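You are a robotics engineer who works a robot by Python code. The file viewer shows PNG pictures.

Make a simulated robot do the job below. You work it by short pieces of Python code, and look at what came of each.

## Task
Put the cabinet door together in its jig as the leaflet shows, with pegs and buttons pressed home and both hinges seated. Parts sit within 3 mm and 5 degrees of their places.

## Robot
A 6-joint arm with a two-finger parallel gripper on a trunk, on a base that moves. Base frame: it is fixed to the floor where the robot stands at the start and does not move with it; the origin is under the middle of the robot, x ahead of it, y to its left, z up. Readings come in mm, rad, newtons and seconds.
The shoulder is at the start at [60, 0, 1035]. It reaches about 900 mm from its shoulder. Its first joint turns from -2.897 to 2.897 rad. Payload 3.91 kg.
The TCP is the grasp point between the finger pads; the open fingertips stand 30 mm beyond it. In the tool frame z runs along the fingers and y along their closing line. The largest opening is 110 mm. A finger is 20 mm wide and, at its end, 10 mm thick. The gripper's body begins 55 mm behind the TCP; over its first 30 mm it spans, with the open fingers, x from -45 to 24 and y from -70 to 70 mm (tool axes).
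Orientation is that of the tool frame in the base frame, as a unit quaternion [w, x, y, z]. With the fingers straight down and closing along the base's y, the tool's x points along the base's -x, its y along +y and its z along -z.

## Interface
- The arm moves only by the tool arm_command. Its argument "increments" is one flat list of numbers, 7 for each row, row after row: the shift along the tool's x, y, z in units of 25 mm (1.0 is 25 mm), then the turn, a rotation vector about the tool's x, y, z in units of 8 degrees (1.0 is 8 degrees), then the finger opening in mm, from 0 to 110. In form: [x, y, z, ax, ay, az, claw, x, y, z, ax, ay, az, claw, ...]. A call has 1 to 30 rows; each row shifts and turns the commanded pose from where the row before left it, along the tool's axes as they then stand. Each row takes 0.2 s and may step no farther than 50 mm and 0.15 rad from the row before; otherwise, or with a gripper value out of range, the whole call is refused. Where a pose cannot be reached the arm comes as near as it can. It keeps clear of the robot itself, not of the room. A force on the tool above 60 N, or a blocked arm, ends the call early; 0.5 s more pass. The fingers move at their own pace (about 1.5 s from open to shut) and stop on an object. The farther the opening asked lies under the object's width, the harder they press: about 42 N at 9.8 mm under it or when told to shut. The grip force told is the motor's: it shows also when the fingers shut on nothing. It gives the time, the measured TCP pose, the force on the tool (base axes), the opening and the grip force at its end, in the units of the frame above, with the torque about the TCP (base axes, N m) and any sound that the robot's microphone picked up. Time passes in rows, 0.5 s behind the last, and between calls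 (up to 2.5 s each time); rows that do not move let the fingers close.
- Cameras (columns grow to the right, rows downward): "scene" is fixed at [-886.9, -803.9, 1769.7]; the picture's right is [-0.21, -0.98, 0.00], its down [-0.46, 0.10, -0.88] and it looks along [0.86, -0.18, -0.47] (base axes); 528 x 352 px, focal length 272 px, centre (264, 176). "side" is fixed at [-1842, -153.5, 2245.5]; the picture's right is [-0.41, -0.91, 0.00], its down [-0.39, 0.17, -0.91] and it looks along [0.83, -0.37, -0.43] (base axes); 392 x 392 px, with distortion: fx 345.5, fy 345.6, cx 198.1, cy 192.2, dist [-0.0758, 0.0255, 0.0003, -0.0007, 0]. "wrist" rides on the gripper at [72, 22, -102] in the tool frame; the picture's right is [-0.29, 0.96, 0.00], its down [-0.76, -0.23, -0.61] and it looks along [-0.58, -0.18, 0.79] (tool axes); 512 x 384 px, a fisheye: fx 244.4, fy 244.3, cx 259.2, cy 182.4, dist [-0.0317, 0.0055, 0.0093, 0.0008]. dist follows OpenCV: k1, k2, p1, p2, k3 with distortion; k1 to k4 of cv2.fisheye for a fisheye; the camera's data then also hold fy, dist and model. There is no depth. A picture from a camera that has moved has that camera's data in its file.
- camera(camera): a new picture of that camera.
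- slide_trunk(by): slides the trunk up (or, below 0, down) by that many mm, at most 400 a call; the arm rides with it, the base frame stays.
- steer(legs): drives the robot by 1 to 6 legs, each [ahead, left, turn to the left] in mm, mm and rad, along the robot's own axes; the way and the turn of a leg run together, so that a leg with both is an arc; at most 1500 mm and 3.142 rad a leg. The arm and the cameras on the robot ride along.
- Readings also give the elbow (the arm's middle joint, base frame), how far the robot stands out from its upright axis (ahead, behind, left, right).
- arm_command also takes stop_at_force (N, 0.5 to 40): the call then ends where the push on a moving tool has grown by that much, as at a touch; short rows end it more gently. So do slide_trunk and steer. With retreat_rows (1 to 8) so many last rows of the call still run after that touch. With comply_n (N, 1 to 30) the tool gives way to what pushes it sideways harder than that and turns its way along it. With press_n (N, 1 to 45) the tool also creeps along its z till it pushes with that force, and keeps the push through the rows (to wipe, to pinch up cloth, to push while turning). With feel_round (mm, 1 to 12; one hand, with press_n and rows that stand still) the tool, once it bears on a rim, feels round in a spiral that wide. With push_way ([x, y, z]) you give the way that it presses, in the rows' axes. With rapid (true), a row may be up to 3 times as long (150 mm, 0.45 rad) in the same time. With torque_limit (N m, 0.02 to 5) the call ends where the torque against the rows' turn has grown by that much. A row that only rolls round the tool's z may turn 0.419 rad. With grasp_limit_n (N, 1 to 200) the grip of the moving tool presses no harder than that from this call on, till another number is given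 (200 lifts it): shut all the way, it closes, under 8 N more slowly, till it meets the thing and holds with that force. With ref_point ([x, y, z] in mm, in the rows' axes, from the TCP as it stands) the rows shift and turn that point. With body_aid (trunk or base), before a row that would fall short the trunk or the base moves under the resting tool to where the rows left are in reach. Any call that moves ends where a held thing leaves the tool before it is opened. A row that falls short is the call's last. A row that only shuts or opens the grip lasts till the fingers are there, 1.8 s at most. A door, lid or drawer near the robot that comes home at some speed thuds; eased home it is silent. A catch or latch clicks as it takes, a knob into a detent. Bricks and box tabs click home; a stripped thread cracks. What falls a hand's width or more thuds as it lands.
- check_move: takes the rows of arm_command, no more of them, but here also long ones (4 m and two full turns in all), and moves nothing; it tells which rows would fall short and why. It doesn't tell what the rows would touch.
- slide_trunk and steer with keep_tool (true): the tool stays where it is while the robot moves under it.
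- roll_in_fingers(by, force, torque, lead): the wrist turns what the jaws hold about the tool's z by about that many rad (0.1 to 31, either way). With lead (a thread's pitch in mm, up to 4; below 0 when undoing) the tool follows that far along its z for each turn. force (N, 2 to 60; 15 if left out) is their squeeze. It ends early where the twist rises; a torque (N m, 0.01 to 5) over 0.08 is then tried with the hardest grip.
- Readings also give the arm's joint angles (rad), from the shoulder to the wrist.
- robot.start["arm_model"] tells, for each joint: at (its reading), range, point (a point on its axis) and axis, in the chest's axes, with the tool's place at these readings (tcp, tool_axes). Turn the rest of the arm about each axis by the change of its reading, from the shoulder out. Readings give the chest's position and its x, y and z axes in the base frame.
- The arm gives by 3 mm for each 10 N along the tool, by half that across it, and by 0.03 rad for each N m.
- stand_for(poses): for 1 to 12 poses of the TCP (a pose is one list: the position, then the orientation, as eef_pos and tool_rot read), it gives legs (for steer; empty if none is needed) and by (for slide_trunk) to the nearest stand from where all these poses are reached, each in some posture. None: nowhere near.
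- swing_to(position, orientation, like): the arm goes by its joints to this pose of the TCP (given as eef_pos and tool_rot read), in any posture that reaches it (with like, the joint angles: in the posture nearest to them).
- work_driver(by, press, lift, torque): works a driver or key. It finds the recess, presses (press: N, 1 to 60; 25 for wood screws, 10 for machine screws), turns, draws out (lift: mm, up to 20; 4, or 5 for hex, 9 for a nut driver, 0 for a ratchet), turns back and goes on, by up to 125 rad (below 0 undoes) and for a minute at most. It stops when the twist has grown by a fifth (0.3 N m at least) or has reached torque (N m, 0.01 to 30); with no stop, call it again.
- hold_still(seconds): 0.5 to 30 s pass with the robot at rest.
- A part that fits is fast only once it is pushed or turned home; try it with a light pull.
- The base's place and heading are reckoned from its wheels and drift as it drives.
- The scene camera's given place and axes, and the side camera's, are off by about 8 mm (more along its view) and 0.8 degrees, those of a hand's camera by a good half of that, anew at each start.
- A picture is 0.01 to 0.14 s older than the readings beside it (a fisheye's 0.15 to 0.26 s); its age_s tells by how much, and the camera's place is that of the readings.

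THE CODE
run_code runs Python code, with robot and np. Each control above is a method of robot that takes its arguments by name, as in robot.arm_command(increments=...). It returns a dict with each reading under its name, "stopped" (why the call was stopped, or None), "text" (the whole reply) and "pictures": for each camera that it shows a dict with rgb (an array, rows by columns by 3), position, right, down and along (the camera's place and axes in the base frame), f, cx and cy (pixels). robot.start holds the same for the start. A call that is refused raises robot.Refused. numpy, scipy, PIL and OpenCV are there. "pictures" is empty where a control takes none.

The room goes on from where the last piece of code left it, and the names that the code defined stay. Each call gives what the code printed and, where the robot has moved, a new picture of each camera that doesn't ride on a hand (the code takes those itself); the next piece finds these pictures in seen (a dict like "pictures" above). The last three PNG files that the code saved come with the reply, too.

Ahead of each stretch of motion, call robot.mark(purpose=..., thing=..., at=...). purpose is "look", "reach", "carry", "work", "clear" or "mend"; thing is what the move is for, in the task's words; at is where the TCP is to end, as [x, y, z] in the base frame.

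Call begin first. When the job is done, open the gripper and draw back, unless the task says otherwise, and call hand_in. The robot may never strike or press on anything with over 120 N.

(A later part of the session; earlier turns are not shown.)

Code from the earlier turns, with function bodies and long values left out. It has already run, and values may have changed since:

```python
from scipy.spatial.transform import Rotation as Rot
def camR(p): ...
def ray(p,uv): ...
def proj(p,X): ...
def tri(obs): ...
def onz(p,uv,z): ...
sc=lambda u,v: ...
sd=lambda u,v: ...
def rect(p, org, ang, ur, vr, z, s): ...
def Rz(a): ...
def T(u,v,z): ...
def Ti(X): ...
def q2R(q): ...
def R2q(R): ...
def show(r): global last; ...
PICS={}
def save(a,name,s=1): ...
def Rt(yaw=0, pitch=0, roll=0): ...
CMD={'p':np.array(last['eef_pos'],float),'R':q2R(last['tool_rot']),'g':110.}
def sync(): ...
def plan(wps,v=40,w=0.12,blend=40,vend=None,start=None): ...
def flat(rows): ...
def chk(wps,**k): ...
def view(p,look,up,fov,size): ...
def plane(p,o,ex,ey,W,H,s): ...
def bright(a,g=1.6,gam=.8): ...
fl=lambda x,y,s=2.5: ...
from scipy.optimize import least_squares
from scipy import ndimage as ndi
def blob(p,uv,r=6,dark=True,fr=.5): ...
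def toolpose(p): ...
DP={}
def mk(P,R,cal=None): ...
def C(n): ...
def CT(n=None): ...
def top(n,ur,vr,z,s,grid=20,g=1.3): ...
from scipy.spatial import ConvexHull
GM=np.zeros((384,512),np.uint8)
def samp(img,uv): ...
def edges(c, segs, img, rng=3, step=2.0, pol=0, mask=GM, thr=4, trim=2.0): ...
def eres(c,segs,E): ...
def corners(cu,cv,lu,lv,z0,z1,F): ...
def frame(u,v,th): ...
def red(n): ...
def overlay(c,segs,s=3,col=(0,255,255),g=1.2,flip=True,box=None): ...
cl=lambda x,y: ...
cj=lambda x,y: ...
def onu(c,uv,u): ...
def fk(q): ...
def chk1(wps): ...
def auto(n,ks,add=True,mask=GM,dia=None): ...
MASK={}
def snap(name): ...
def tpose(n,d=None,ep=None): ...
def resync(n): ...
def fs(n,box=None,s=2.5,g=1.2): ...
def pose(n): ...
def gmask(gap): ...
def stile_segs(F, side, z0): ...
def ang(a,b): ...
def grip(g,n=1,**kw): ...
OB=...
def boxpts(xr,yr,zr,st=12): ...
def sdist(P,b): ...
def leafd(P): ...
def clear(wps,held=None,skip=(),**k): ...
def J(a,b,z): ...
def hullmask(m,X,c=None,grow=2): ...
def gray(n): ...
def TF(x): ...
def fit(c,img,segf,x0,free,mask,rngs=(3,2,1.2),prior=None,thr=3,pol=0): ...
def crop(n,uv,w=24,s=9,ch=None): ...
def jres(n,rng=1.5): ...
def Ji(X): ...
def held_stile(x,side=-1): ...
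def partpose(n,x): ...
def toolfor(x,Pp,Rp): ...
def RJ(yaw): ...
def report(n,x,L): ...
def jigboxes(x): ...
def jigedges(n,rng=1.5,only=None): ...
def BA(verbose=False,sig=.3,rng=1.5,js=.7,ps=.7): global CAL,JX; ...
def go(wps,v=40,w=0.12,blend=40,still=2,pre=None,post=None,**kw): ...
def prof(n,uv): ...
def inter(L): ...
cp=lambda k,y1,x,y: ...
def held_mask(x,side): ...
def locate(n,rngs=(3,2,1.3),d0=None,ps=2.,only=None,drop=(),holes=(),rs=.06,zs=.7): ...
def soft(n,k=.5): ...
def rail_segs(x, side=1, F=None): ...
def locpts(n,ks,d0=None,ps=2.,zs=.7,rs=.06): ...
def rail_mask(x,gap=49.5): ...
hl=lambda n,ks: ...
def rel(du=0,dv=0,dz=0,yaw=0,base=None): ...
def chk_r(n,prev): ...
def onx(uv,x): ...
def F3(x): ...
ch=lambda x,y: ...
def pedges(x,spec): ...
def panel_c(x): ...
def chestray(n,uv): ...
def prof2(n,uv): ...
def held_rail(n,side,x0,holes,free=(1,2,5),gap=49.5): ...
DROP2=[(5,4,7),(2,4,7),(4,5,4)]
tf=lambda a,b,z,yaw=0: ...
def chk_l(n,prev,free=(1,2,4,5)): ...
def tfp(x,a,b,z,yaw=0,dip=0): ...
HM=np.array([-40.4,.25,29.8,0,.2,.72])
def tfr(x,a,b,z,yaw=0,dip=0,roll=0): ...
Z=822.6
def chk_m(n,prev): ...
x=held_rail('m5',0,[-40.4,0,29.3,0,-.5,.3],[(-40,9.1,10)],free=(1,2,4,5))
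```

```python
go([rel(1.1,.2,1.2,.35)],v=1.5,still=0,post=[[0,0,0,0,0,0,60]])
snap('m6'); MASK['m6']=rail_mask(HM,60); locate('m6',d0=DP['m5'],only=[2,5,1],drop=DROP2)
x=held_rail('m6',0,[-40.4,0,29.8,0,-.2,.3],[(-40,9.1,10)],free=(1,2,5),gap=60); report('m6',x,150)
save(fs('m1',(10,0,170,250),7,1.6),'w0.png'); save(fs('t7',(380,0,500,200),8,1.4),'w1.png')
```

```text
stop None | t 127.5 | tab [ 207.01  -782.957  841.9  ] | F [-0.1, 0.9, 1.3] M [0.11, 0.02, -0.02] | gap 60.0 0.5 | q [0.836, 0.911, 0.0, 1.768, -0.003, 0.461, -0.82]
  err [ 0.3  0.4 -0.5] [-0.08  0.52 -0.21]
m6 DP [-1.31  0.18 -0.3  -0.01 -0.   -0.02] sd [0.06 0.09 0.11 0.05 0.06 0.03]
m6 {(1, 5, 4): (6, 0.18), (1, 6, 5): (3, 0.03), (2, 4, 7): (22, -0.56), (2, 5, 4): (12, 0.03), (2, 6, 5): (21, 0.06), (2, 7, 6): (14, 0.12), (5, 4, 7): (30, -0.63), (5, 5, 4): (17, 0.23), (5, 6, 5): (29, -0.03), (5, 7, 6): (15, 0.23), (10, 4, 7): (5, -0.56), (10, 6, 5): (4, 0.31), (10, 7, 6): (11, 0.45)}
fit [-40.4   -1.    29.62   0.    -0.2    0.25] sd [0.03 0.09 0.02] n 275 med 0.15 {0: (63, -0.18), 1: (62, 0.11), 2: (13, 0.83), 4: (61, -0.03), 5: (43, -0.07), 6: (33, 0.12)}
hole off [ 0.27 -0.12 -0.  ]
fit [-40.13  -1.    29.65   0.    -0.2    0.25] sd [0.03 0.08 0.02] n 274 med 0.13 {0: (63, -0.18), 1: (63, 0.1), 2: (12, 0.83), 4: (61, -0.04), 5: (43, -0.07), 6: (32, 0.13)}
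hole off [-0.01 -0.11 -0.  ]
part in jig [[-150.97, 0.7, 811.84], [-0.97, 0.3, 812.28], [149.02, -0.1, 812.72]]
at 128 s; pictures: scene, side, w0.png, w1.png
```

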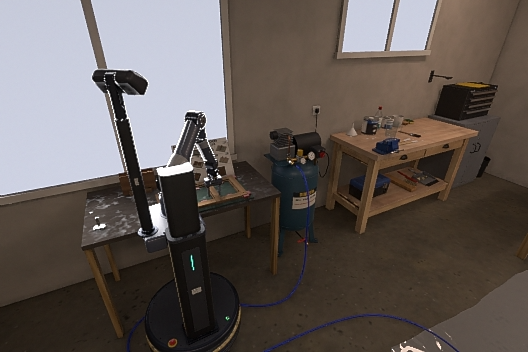

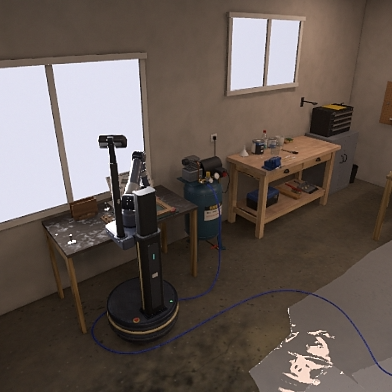

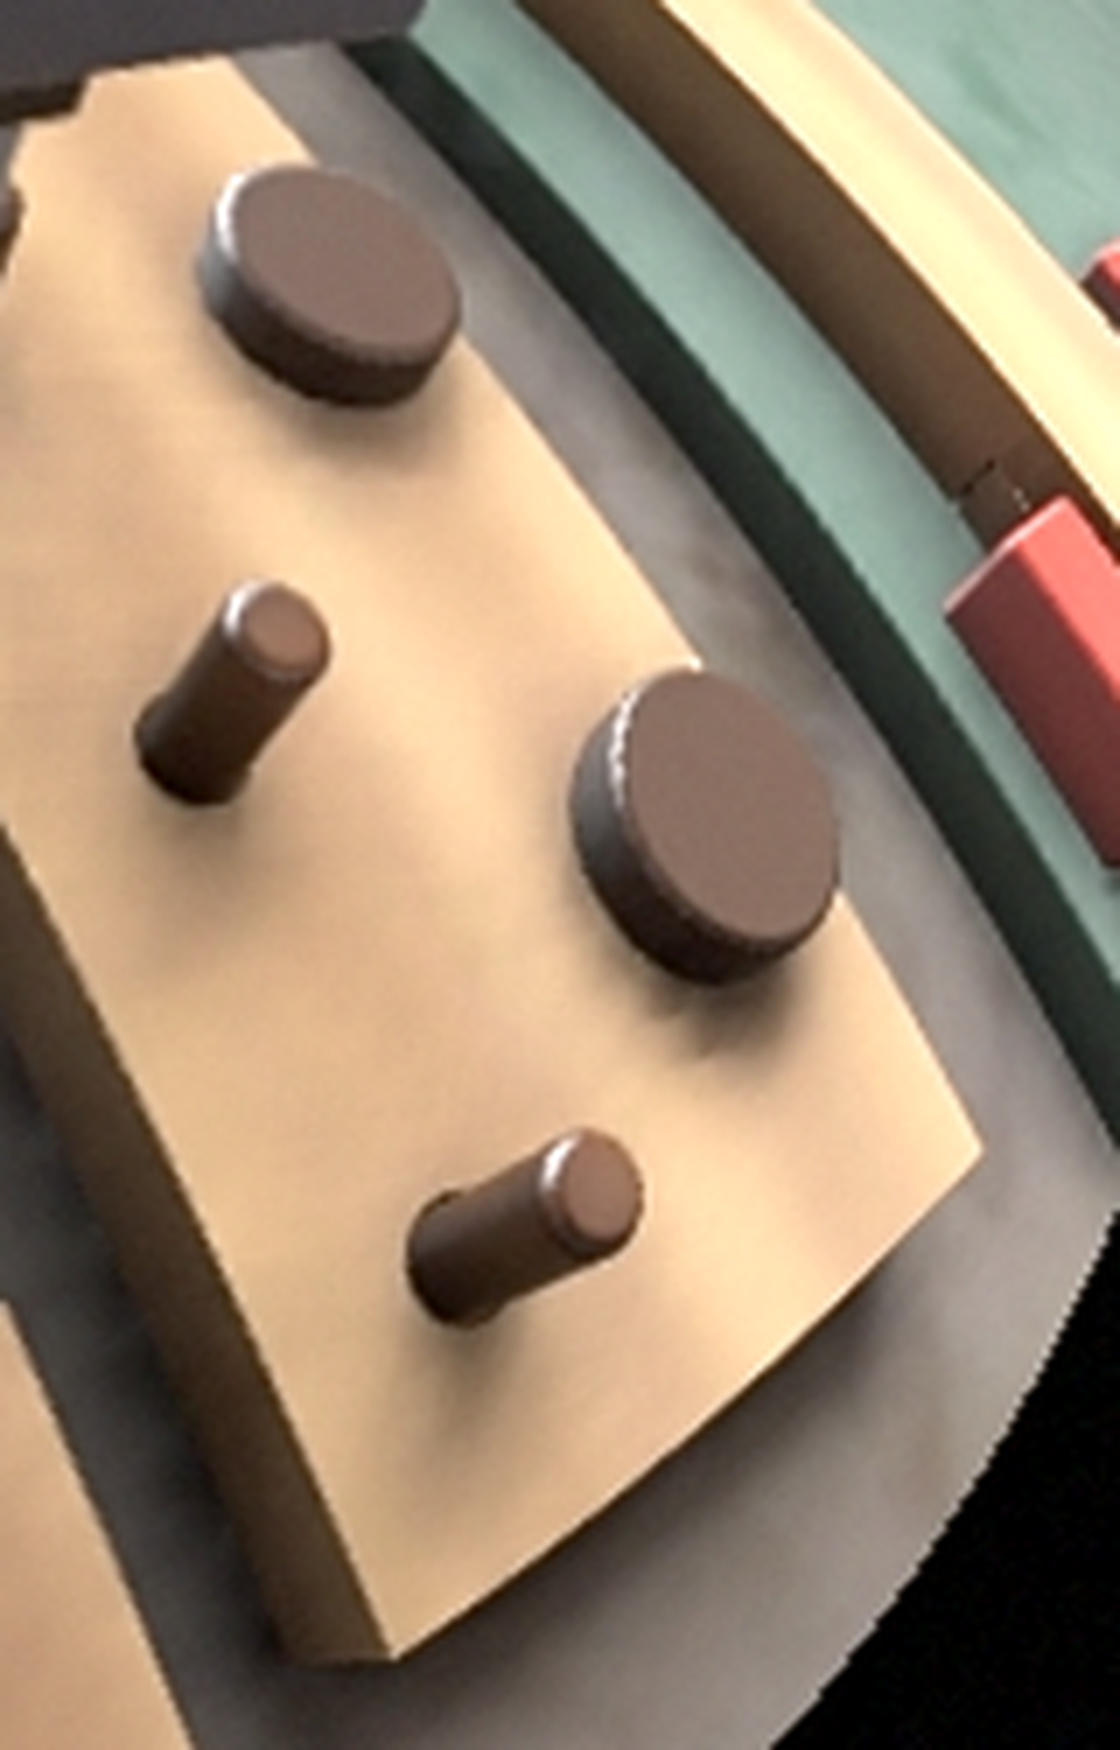

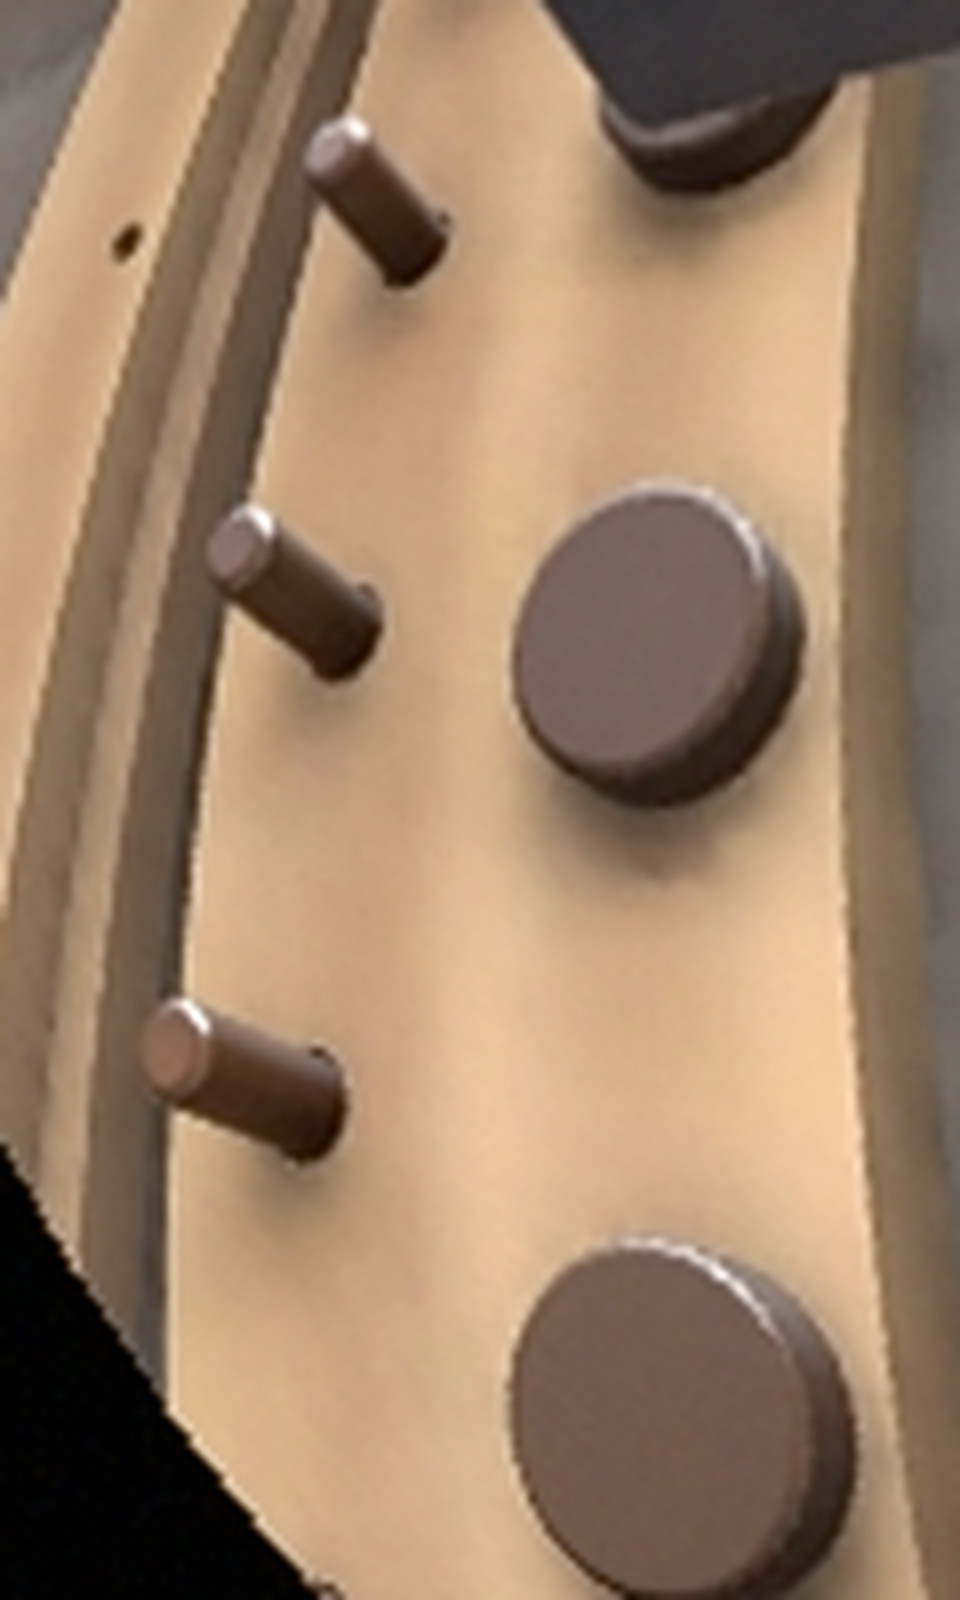

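```python
PH=np.linspace(0,2*np.pi,48,endpoint=False)
def cylpts(top,r,h,ax=(0,0,1),bev=.8):
    ax=np.array(ax,float);ax/=np.linalg.norm(ax);e1=np.cross(ax,[0,1,0]);e1/=np.linalg.norm(e1);e2=np.cross(ax,e1);ring=np.outer(np.cos(PH),e1)+np.outer(np.sin(PH),e2)
    return np.vstack([top+ring*(r-bev),top+ring*r-ax*bev,top+ring*r-ax*(h-bev),top+ring*(r-bev)-ax*h])
def hull2(c,X):
    uv=proj(c,X);h=ConvexHull(uv).vertices;V=uv[h];d=np.roll(V,-1,0)-V;L=np.linalg.norm(d,axis=1);N=np.c_[d[:,1],-d[:,0]]/L[:,None];return V,N,L,h
def hsd(c,X,P):
    V,N,L,h=hull2(c,X);return ((P[:,None]-V[None])*N[None]).sum(2).max(1)
def hedges(c,X,img,rng,mask,pol=1,thr=5,keep=None,step=1.5):
    V,N,L,h=hull2(c,X);S=np.r_[0,np.cumsum(L)];s=np.arange(0,S[-1],step);i=np.searchsorted(S,s,'right')-1;t=(s-S[i])/L[i]
    uv=V[i]+(np.roll(V,-1,0)[i]-V[i])*t[:,None];nn=N[i];X3=X[h][i]+(np.roll(X[h],-1,0)[i]-X[h][i])*t[:,None]
    o=np.arange(-rng-1,rng+1.01,.25);Q=uv[:,None]+o[None,:,None]*nn[:,None];g=ndi.gaussian_filter1d(samp(img,Q),2.4,axis=1,order=1)*4
    g=np.abs(g) if pol==0 else g*pol
    ok=(samp(mask.astype(float),Q).max(1)<.01)&(Q[...,0].min(1)>1)&(Q[...,0].max(1)<510)&(Q[...,1].min(1)>1)&(Q[...,1].max(1)<382)
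    if keep is not None: ok&=keep(X3)
    out=[]
    for j in np.where(ok)[0]:
        k=4+np.argmax(g[j,4:-4])
        if g[j,k]<thr or g[j,k]<g[j,k-1] or g[j,k]<g[j,k+1]: continue
        den=g[j,k-1]-2*g[j,k]+g[j,k+1]; out.append(uv[j]+nn[j]*(o[k]+(.125*(g[j,k-1]-g[j,k+1])/den if den<0 else 0)))
    return np.array(out).reshape(-1,2)
def hfit(views,Xf,x0,free,rngs=(3,2,1.3),keep=None,pol=1,verbose=True,thr=5):
    x=np.array(x0,float);free=list(free)
    for rng in rngs:
        D=[(c,hedges(c,Xf(x),img,rng,m,pol,thr,keep=(lambda X3:keep(X3,x)) if keep else None)) for c,img,m in views];D=[d for d in D if len(d[1])>3]
        def f(y):
            z=x.copy();z[free]=y;X=Xf(z);return np.r_[np.concatenate([hsd(c,X,P) for c,P in D])/.3,(y-np.array(x0)[free])/10]
        s=least_squares(f,x[free],loss='cauchy',diff_step=None,x_scale=1.);x[free]=s.x
    if verbose: print('hfit',x.round(2),'n',[len(d[1]) for d in D],'med',round(float(np.median(abs(s.fun))*.3),2))
    return x
def VW(n): return (C(n),gray(n),MASK.get(n,GM))
for n in('m0','m1'): MASK[n]=gmask(PICS[n]['gap'])
auto('m1',['wd1'],mask=MASK['m1']); locpts('m1',['wd1'],d0=DP['m0'],zs=.3)
c=C('p1'); cm=C('m1'); ct=C('t7')
a=lambda x,y:(169-((x+.5)/7-.5),249-((y+.5)/7-.5)); b=lambda x,y:(499-((x+.5)/8-.5),199-((y+.5)/8-.5))
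print('peg2 top',Ti(tri([(cm,a(282,630)),(ct,b(172,1050))])[0]),'base',Ti(tri([(cm,a(195,745)),(ct,b(308,1105))])[0]))
print('btn1 top',Ti(tri([(cm,a(728,808)),(ct,b(662,1425))])[0]),'btn2',Ti(tri([(cm,a(338,255)),(ct,b(640,630))])[0]))
print('tray corner',Ti(tri([(cm,a(982,1152)),(c,fl(858,843))])[0]))
```

```text
wd1 [-0.13 -0.26] mm [-0.17 -0.05] dia 5.5
m1 DP [ 0.01 -0.03  0.53  0.    0.01  0.04] res [-0.  0.]
peg2 top [ 155.153 -447.761  836.243] base [ 155.33  -447.956  817.943]
btn1 top [ 125.921 -494.468  825.053] btn2 [ 196.332 -493.337  825.294]
tray corner [  81.128 -512.451  817.744]
at 128 s; pictures: none, as the robot has not moved
```

```python
PEG=[];BTN=[]
vs=['m0','m1','t6','t7','r1','r2','p1','p3','j1']
for n in('r2',): MASK[n]=gmask(50); DP[n]=DP['r1']*.5
for i in range(6):
    x=hfit([VW(n) for n in vs],lambda x:cylpts(T(*x[:3]),x[3],x[2]-816),[105.2+50*i,-448.7+.95*i,836.2,4.8],range(4),keep=lambda X,x:X[:,2]>822); PEG.append(x)
for i in range(4):
    x=hfit([VW(n) for n in vs],lambda x:cylpts(T(*x[:3]),x[3],x[4]),[126+70*i,-494.5+1.3*i,825.1,14,7],range(5)); BTN.append(x)
print(np.array(PEG),np.array(BTN))
```

```text
hfit [ 104.82 -448.75  836.05    4.89] n [28, 39, 13, 6] med 0.12
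hfit [ 155.03 -448.44  835.47    4.82] n [26, 34, 19, 21, 25, 26, 13, 14, 10] med 0.21
hfit [ 204.83 -447.47  835.97    4.58] n [17, 23, 23, 24, 12, 12, 10] med 0.25
hfit [ 254.68 -446.44  833.25    4.55] n [20, 19, 19, 21, 11, 10, 10] med 0.22
hfit [ 304.47 -445.28  832.85    4.27] n [9, 7, 11, 10, 10] med 0.13
hfit [ 354.51 -443.84  830.44    4.54] n [10, 8, 9] med 0.1
hfit [ 125.74 -494.14  826.49   14.9     8.68] n [67, 70, 70, 71, 11, 48, 23, 43] med 0.25
hfit [ 195.49 -492.94  826.84   14.56    9.25] n [66, 60, 75, 79, 33, 30, 46, 26, 41] med 0.26
hfit [ 265.6  -491.66  825.93   14.71    8.05] n [33, 20, 31, 25, 41, 28, 37] med 0.18
hfit [ 334.97 -490.13  826.25   14.38    8.43] n [6, 34, 22, 20] med 0.13
[[ 104.816 -448.751  836.052    4.886]
 [ 155.029 -448.44   835.475    4.82 ]
 [ 204.831 -447.466  835.973    4.577]
 [ 254.675 -446.444  833.253    4.553]
 [ 304.468 -445.281  832.853    4.27 ]
 [ 354.515 -443.839  830.436    4.539]] [[ 125.736 -494.141  826.488   14.898    8.681]
 [ 195.486 -492.936  826.838   14.565    9.253]
 [ 265.6   -491.655  825.928   14.711    8.05 ]
 [ 334.969 -490.133  826.253   14.382    8.434]]
at 128 s; pictures: none, as the robot has not moved
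```

```python
save(np.hstack([fs('d1',(0,230,130,340),6,1.4),fs('d1',(0,0,130,110),6,1.4)]),'w0.png')
save(np.hstack([fs('c1',(0,200,110,330),7,1.5),fs('c7',(0,220,110,350),7,1.5)]),'w1.png')
save(np.hstack([fs('r4',(440,220,512,300),10,1.7),fs('e1',(430,170,502,250),10,1.7)]),'w2.png')
```

```text
at 128 s; pictures: w0.png, w1.png, w2.png
```

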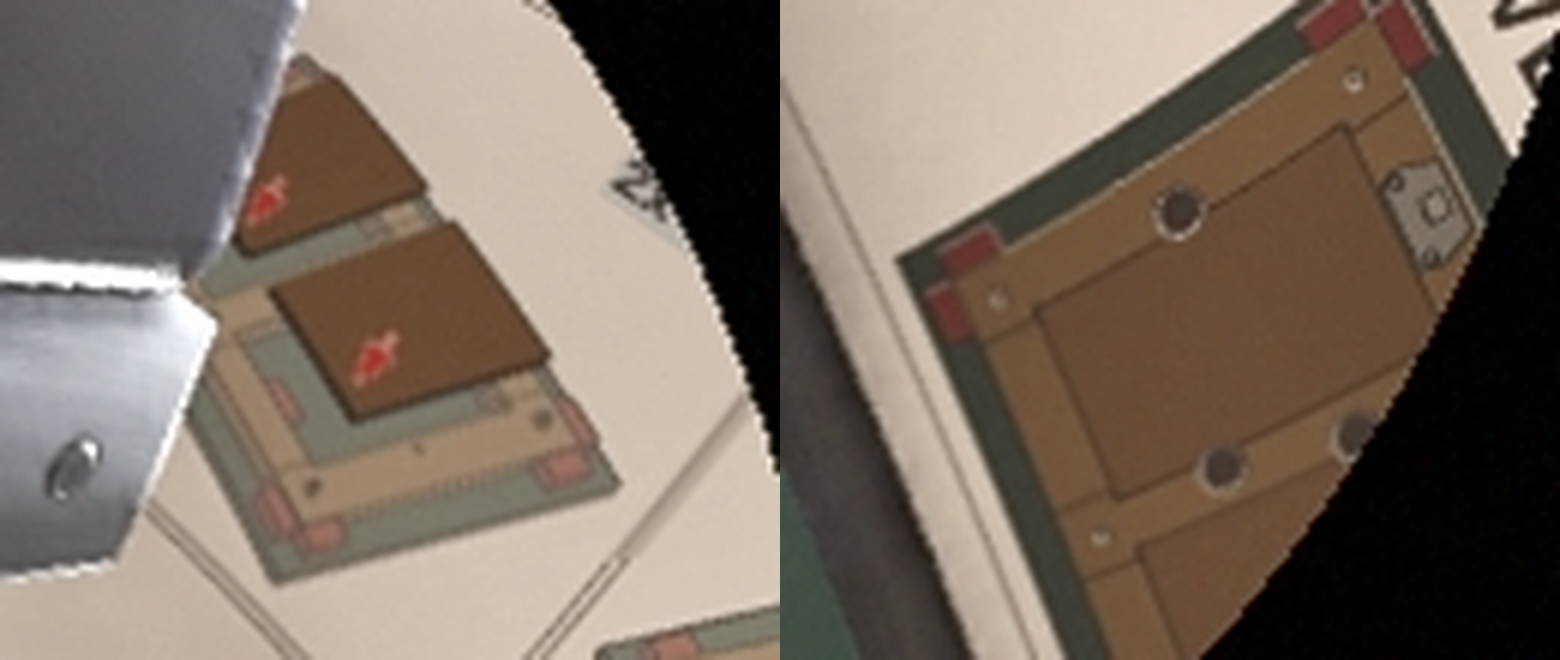

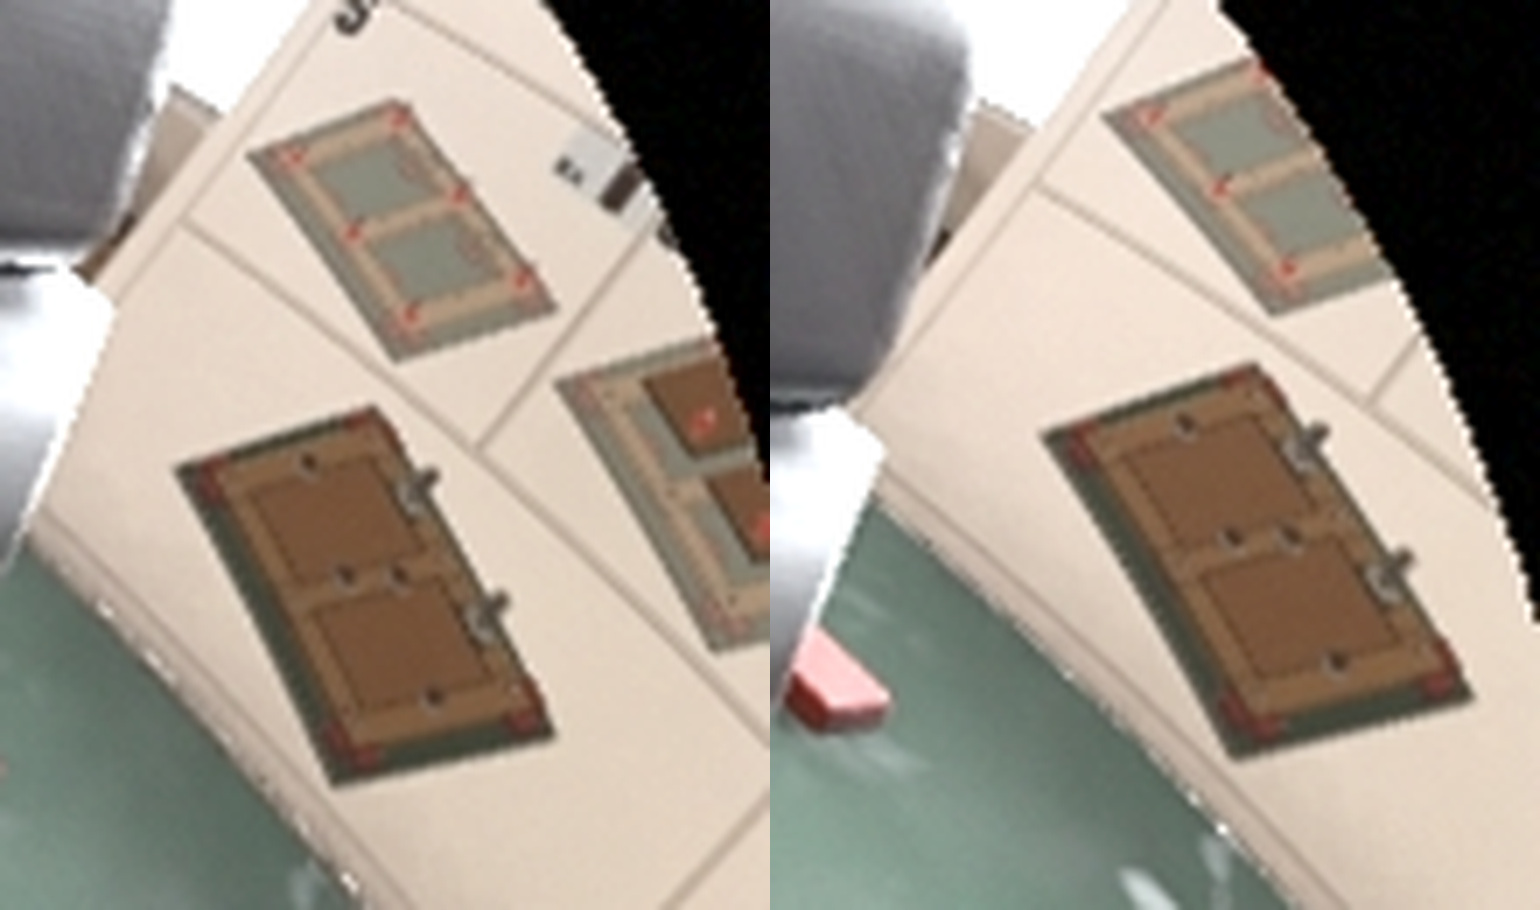

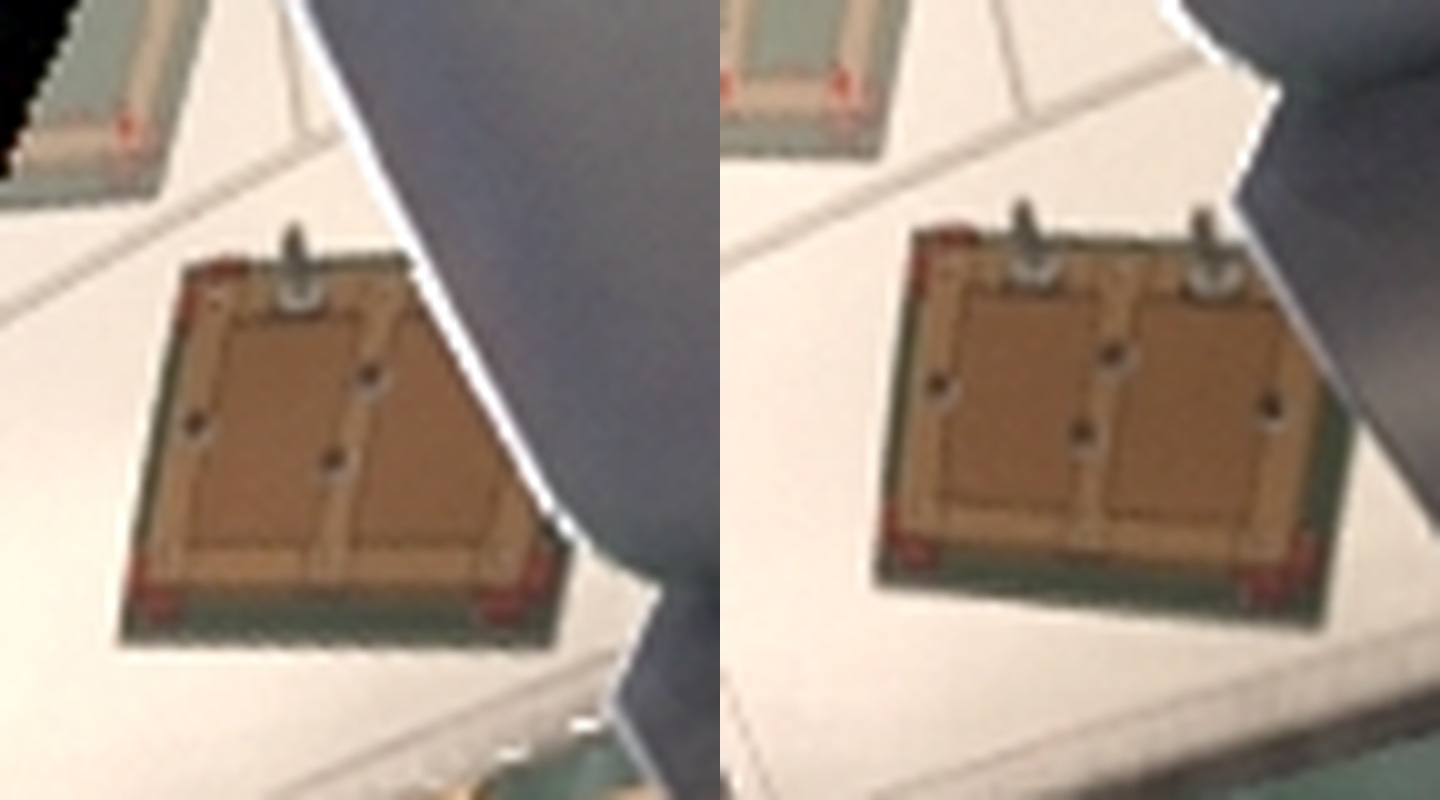

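```python
soft('m6',.6)
PEG=[np.array([104.8+49.95*i,-449.0+.98*i,836.3]) for i in range(6)]
H6=T(PEG[5][0]+36,PEG[5][1],857.3+32+80)
wps=[(CMD['p']+[0,0,70],None,60),(T(260,-700,975),Rt(1),45),(H6,Rt(1),26)]
clear(wps,skip=('table','jig')); chk(wps)
robot.mark(purpose='clear',thing='middle rail',at=list(T(260,-700,975)))
go(wps[:2])
snap('f1'); MASK['f1']=gmask(45); save(fs('f1'),'w0.png')
```

```text
{}
14 every row is in reach
stop None | t 129.9 | tab [ 260.491 -699.66   975.7  ] | F [0.5, 0.3, 0.7] M [-0.04, -0.02, 0.05] | gap 45.3 0.1 | q [0.585, 0.557, 0.0, 1.803, -0.002, 0.785, -0.569]
   mean force: [0.34, -0.36, -0.16]
  err [0.5 0.3 0.7] [-0.15  0.21 -0.37]
at 130 s; pictures: scene, side, w0.png
```

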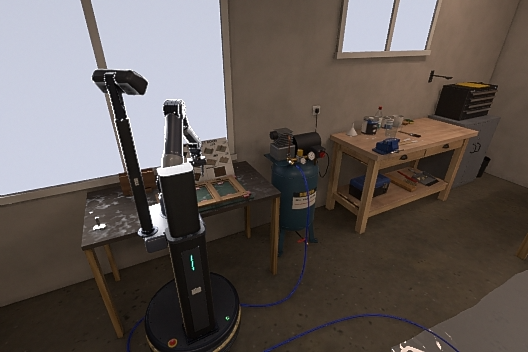

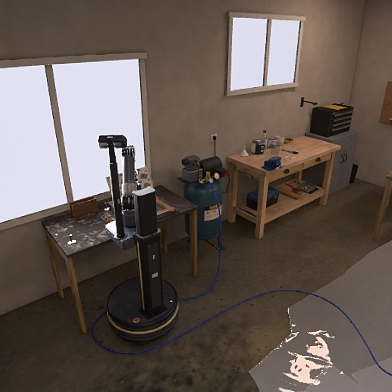

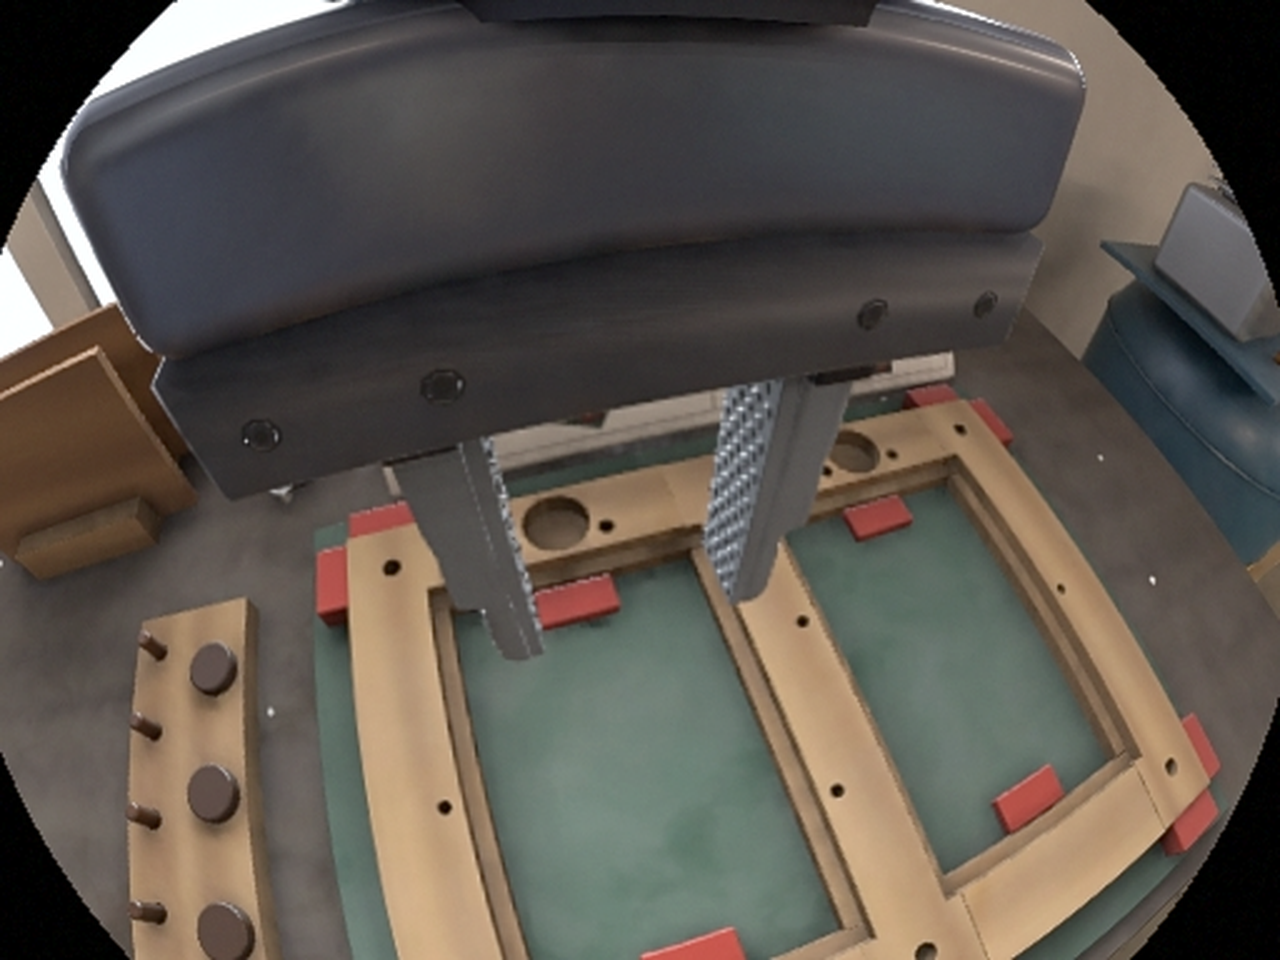

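```python
soft('f1',.6)
robot.mark(purpose='reach',thing='peg',at=list(T(PEG[5][0],PEG[5][1],857.3)))
go([(H6,Rt(1),26)],still=0)
show(robot.steer(legs=[[-36,0,0]]))
show(robot.slide_trunk(by=-80)); r=show(robot.hold_still(seconds=.5))
OB['chest']=((-300,20),(-640,-360),(795,875)); OB['armbase']=((-200,-11),(-590,-410),(875,1120))
snap('k0'); MASK['k0']=gmask(26); print(pose('k0'),Ti(r['chest position']))
P,R=toolpose(PICS['k0']); CMD['p']=P; CMD['R']=Rot.from_matrix(np.array([R,CMD['R']])).mean().as_matrix()
def pegfit(n,p0,free=(0,1),zlo=822):
    return hfit([VW(n)],lambda x:cylpts(T(*x[:3]),x[3],x[2]-816),[*p0,4.85],free,keep=lambda X,x:X[:,2]>zlo,rngs=(4,2,1.3))
for i in(5,4): x=pegfit('k0',PEG[i]); print(x[:2]-PEG[i][:2])
x=hfit([VW('k0')],lambda x:cylpts(T(*x[:3]),x[3],x[4]),[335.2,-490.2,826.2,14.8,8.2],[0,1])
save(fs('k0'),'w0.png')
```

```text
stop None | t 133.3 | tab [ 392.435 -445.241  968.5  ] | F [-0.4, 0.3, -0.8] M [0.0, -0.02, 0.04] | gap 26.0 0.1 | q [-0.087, 0.716, 0.0, 1.536, -0.003, 0.888, 0.101]
  err [ 1.9 -1.1 -0.8] [-0.11 -0.02 -0.26]
stop None | t 134.3 | tab [ 357.587 -444.703  967.8  ] | F [-0.1, 0.2, -0.2] M [-0.02, -0.04, 0.0] | gap 26.0 0.1 | q [-0.089, 0.717, 0.0, 1.538, -0.003, 0.887, 0.103]
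stop None | t 135.8 | tab [ 357.168 -445.108  889.3  ] | F [-0.5, -0.6, -0.6] M [0.02, -0.01, 0.02] | gap 26.0 0.0 | q [-0.089, 0.714, 0.0, 1.538, -0.003, 0.888, 0.101]
stop None | t 136.3 | tab [ 357.168 -445.108  888.8  ] | F [0.5, 0.4, -0.1] M [0.0, 0.0, -0.02] | gap 26.0 0.1 | q [-0.089, 0.716, 0.0, 1.538, -0.003, 0.888, 0.101]
(array([ 356.68, -445.65,  889.24]), 'yaw', np.float64(0.84), 'zaxis deg', array([ 0.04, -0.21])) [-157.72  -498.981 1034.5  ]
hfit [ 353.28 -444.07  836.3     4.85] n [23] med 0.2
[-1.27  0.03]
hfit [ 303.36 -445.03  836.3     4.85] n [19] med 0.2
[-1.235  0.054]
hfit [ 335.17 -490.76  826.2    14.8     8.2 ] n [78] med 0.21
at 136 s; pictures: scene, side, w0.png
```

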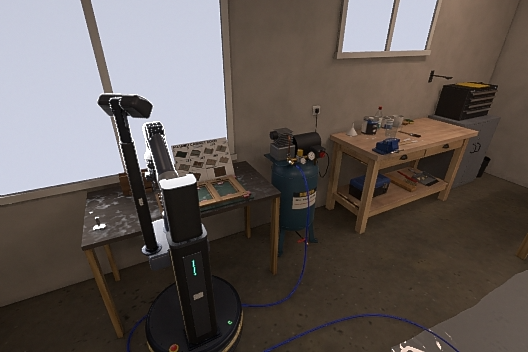

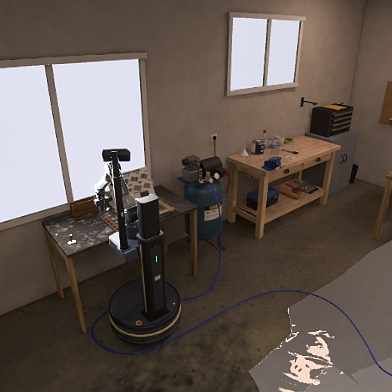

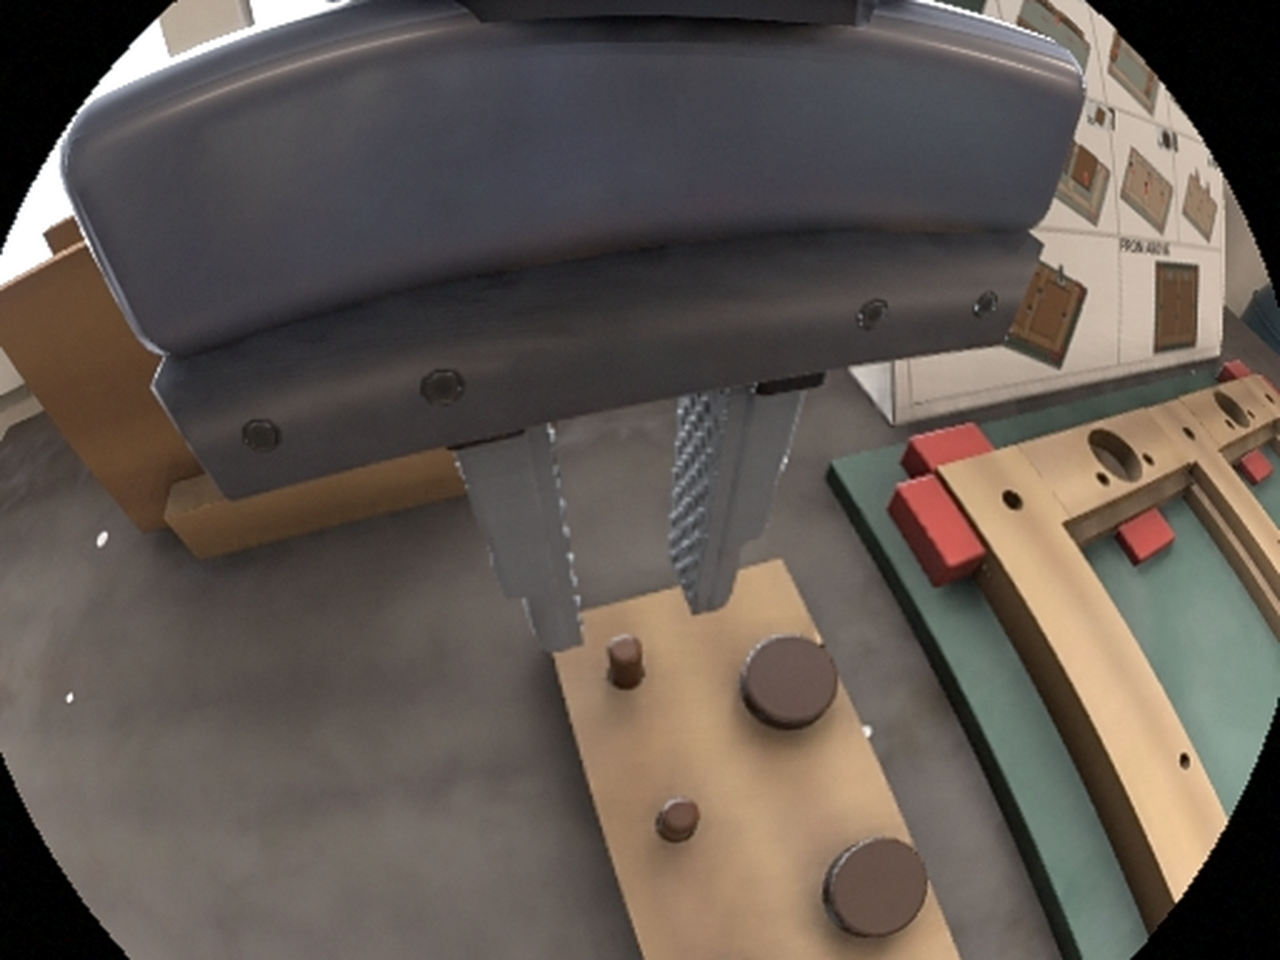

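```python
def intool(n,X): P,R=tpose(n); return (np.array(X)-P)@R
resync('k0')
go([(T(354.3,-444.5,857.5),Rt(1),22)],v=12)
snap('k1'); MASK['k1']=gmask(22); print(pose('k1'))
def btnfit(n,i):
    b=BTNP[i]; x=hfit([VW(n)],lambda x:cylpts(T(*x[:3]),x[3],x[4]),[*b,14.8,8.2],[0,1],verbose=False); return x[:2]-b[:2]
BTNP=[np.array([125.7+69.85*i,-494.2+1.35*i,826.2]) for i in range(4)]
print('button offsets',btnfit('k1',3),btnfit('k1',2))
x=pegfit('k1',PEG[5]); print(intool('k1',T(*x[:3])))
save(fs('k1',(190,60,330,220),7,1.5),'w0.png')
```

```text
stop None | t 137.8 | tab [ 353.283 -445.31   857.2  ] | F [0.0, -0.3, -0.8] M [0.0, 0.03, 0.03] | gap 22.4 0.0 | q [-0.089, 0.773, 0.0, 1.559, 0.005, 0.81, 0.096]
   mean force: [0.32, -0.09, -0.1]
  err [-1.  -0.8 -0.3] [ 0.21  0.15 -0.02]
(array([ 353.92, -445.36,  857.6 ]), 'yaw', np.float64(0.86), 'zaxis deg', array([0.06, 0.23]))
button offsets [ 0.105 -0.745] [ 0.282 -0.568]
hfit [ 353.31 -444.47  836.3     4.85] n [29] med 0.2
[ 0.616  0.808 21.302]
at 138 s; pictures: scene, side, w0.png
```

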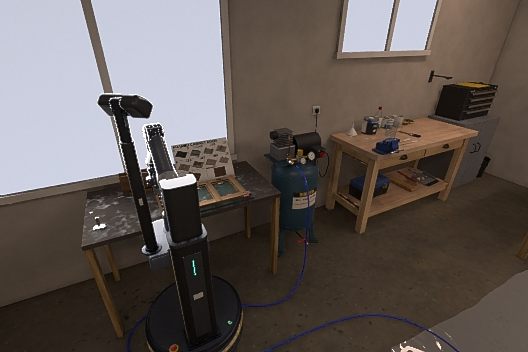

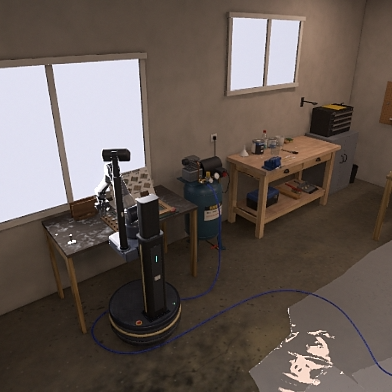

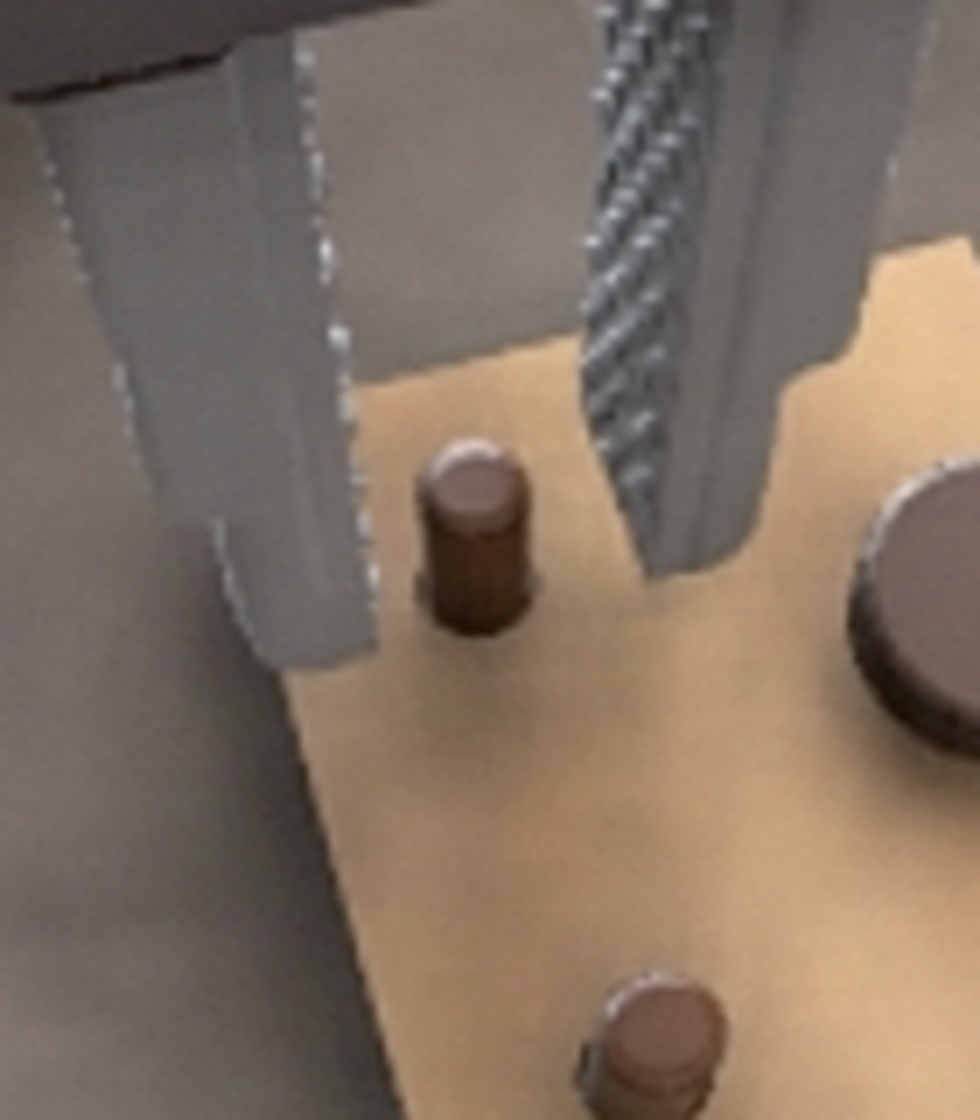

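```python
grip(0,2); snap('k2')
soft('k2',.5)
HOV=J(125,175,900)
robot.mark(purpose='carry',thing='peg',at=list(J(125,175,864)))
go([(CMD['p']+[0,0,30],None),(CMD['p']+[0,0,58]+RJ(0)[:,1]*-30,None),(HOV+[0,0,14]+RJ(0)[:,1]*25,Rt(1)),(HOV,Rt(1))],v=28,blend=15)
snap('k3'); print(pose('k3'))
save(np.hstack([fs('k2',(200,70,320,200),7,1.6),fs('k3',(200,70,320,200),7,1.6)]),'w0.png'); save(fs('k3'),'w1.png')
```

```text
stop None | t 138.8 | tab [ 352.748 -445.374  857.6  ] | F [0.5, 0.2, -0.3] M [0.02, -0.03, 0.01] | gap 8.6 41.8 | q [-0.089, 0.771, 0.0, 1.559, 0.003, 0.81, 0.098]
stop None | t 142.0 | tab [ 370.096 -606.659  896.2  ] | F [0.5, 0.0, 0.7] M [0.02, 0.03, 0.01] | gap 8.6 41.6 | q [0.253, 0.747, 0.0, 1.443, 0.003, 0.953, -0.244]
   mean force: [-0.07, -0.32, -0.13]
  err [ 1.3 -0.8 -3.8] [ 0.21  0.15 -0.13]
(array([ 370.27, -606.28,  896.73]), 'yaw', np.float64(0.84), 'zaxis deg', array([-0.08,  0.17]))
at 142 s; pictures: scene, side, w0.png, w1.png
```

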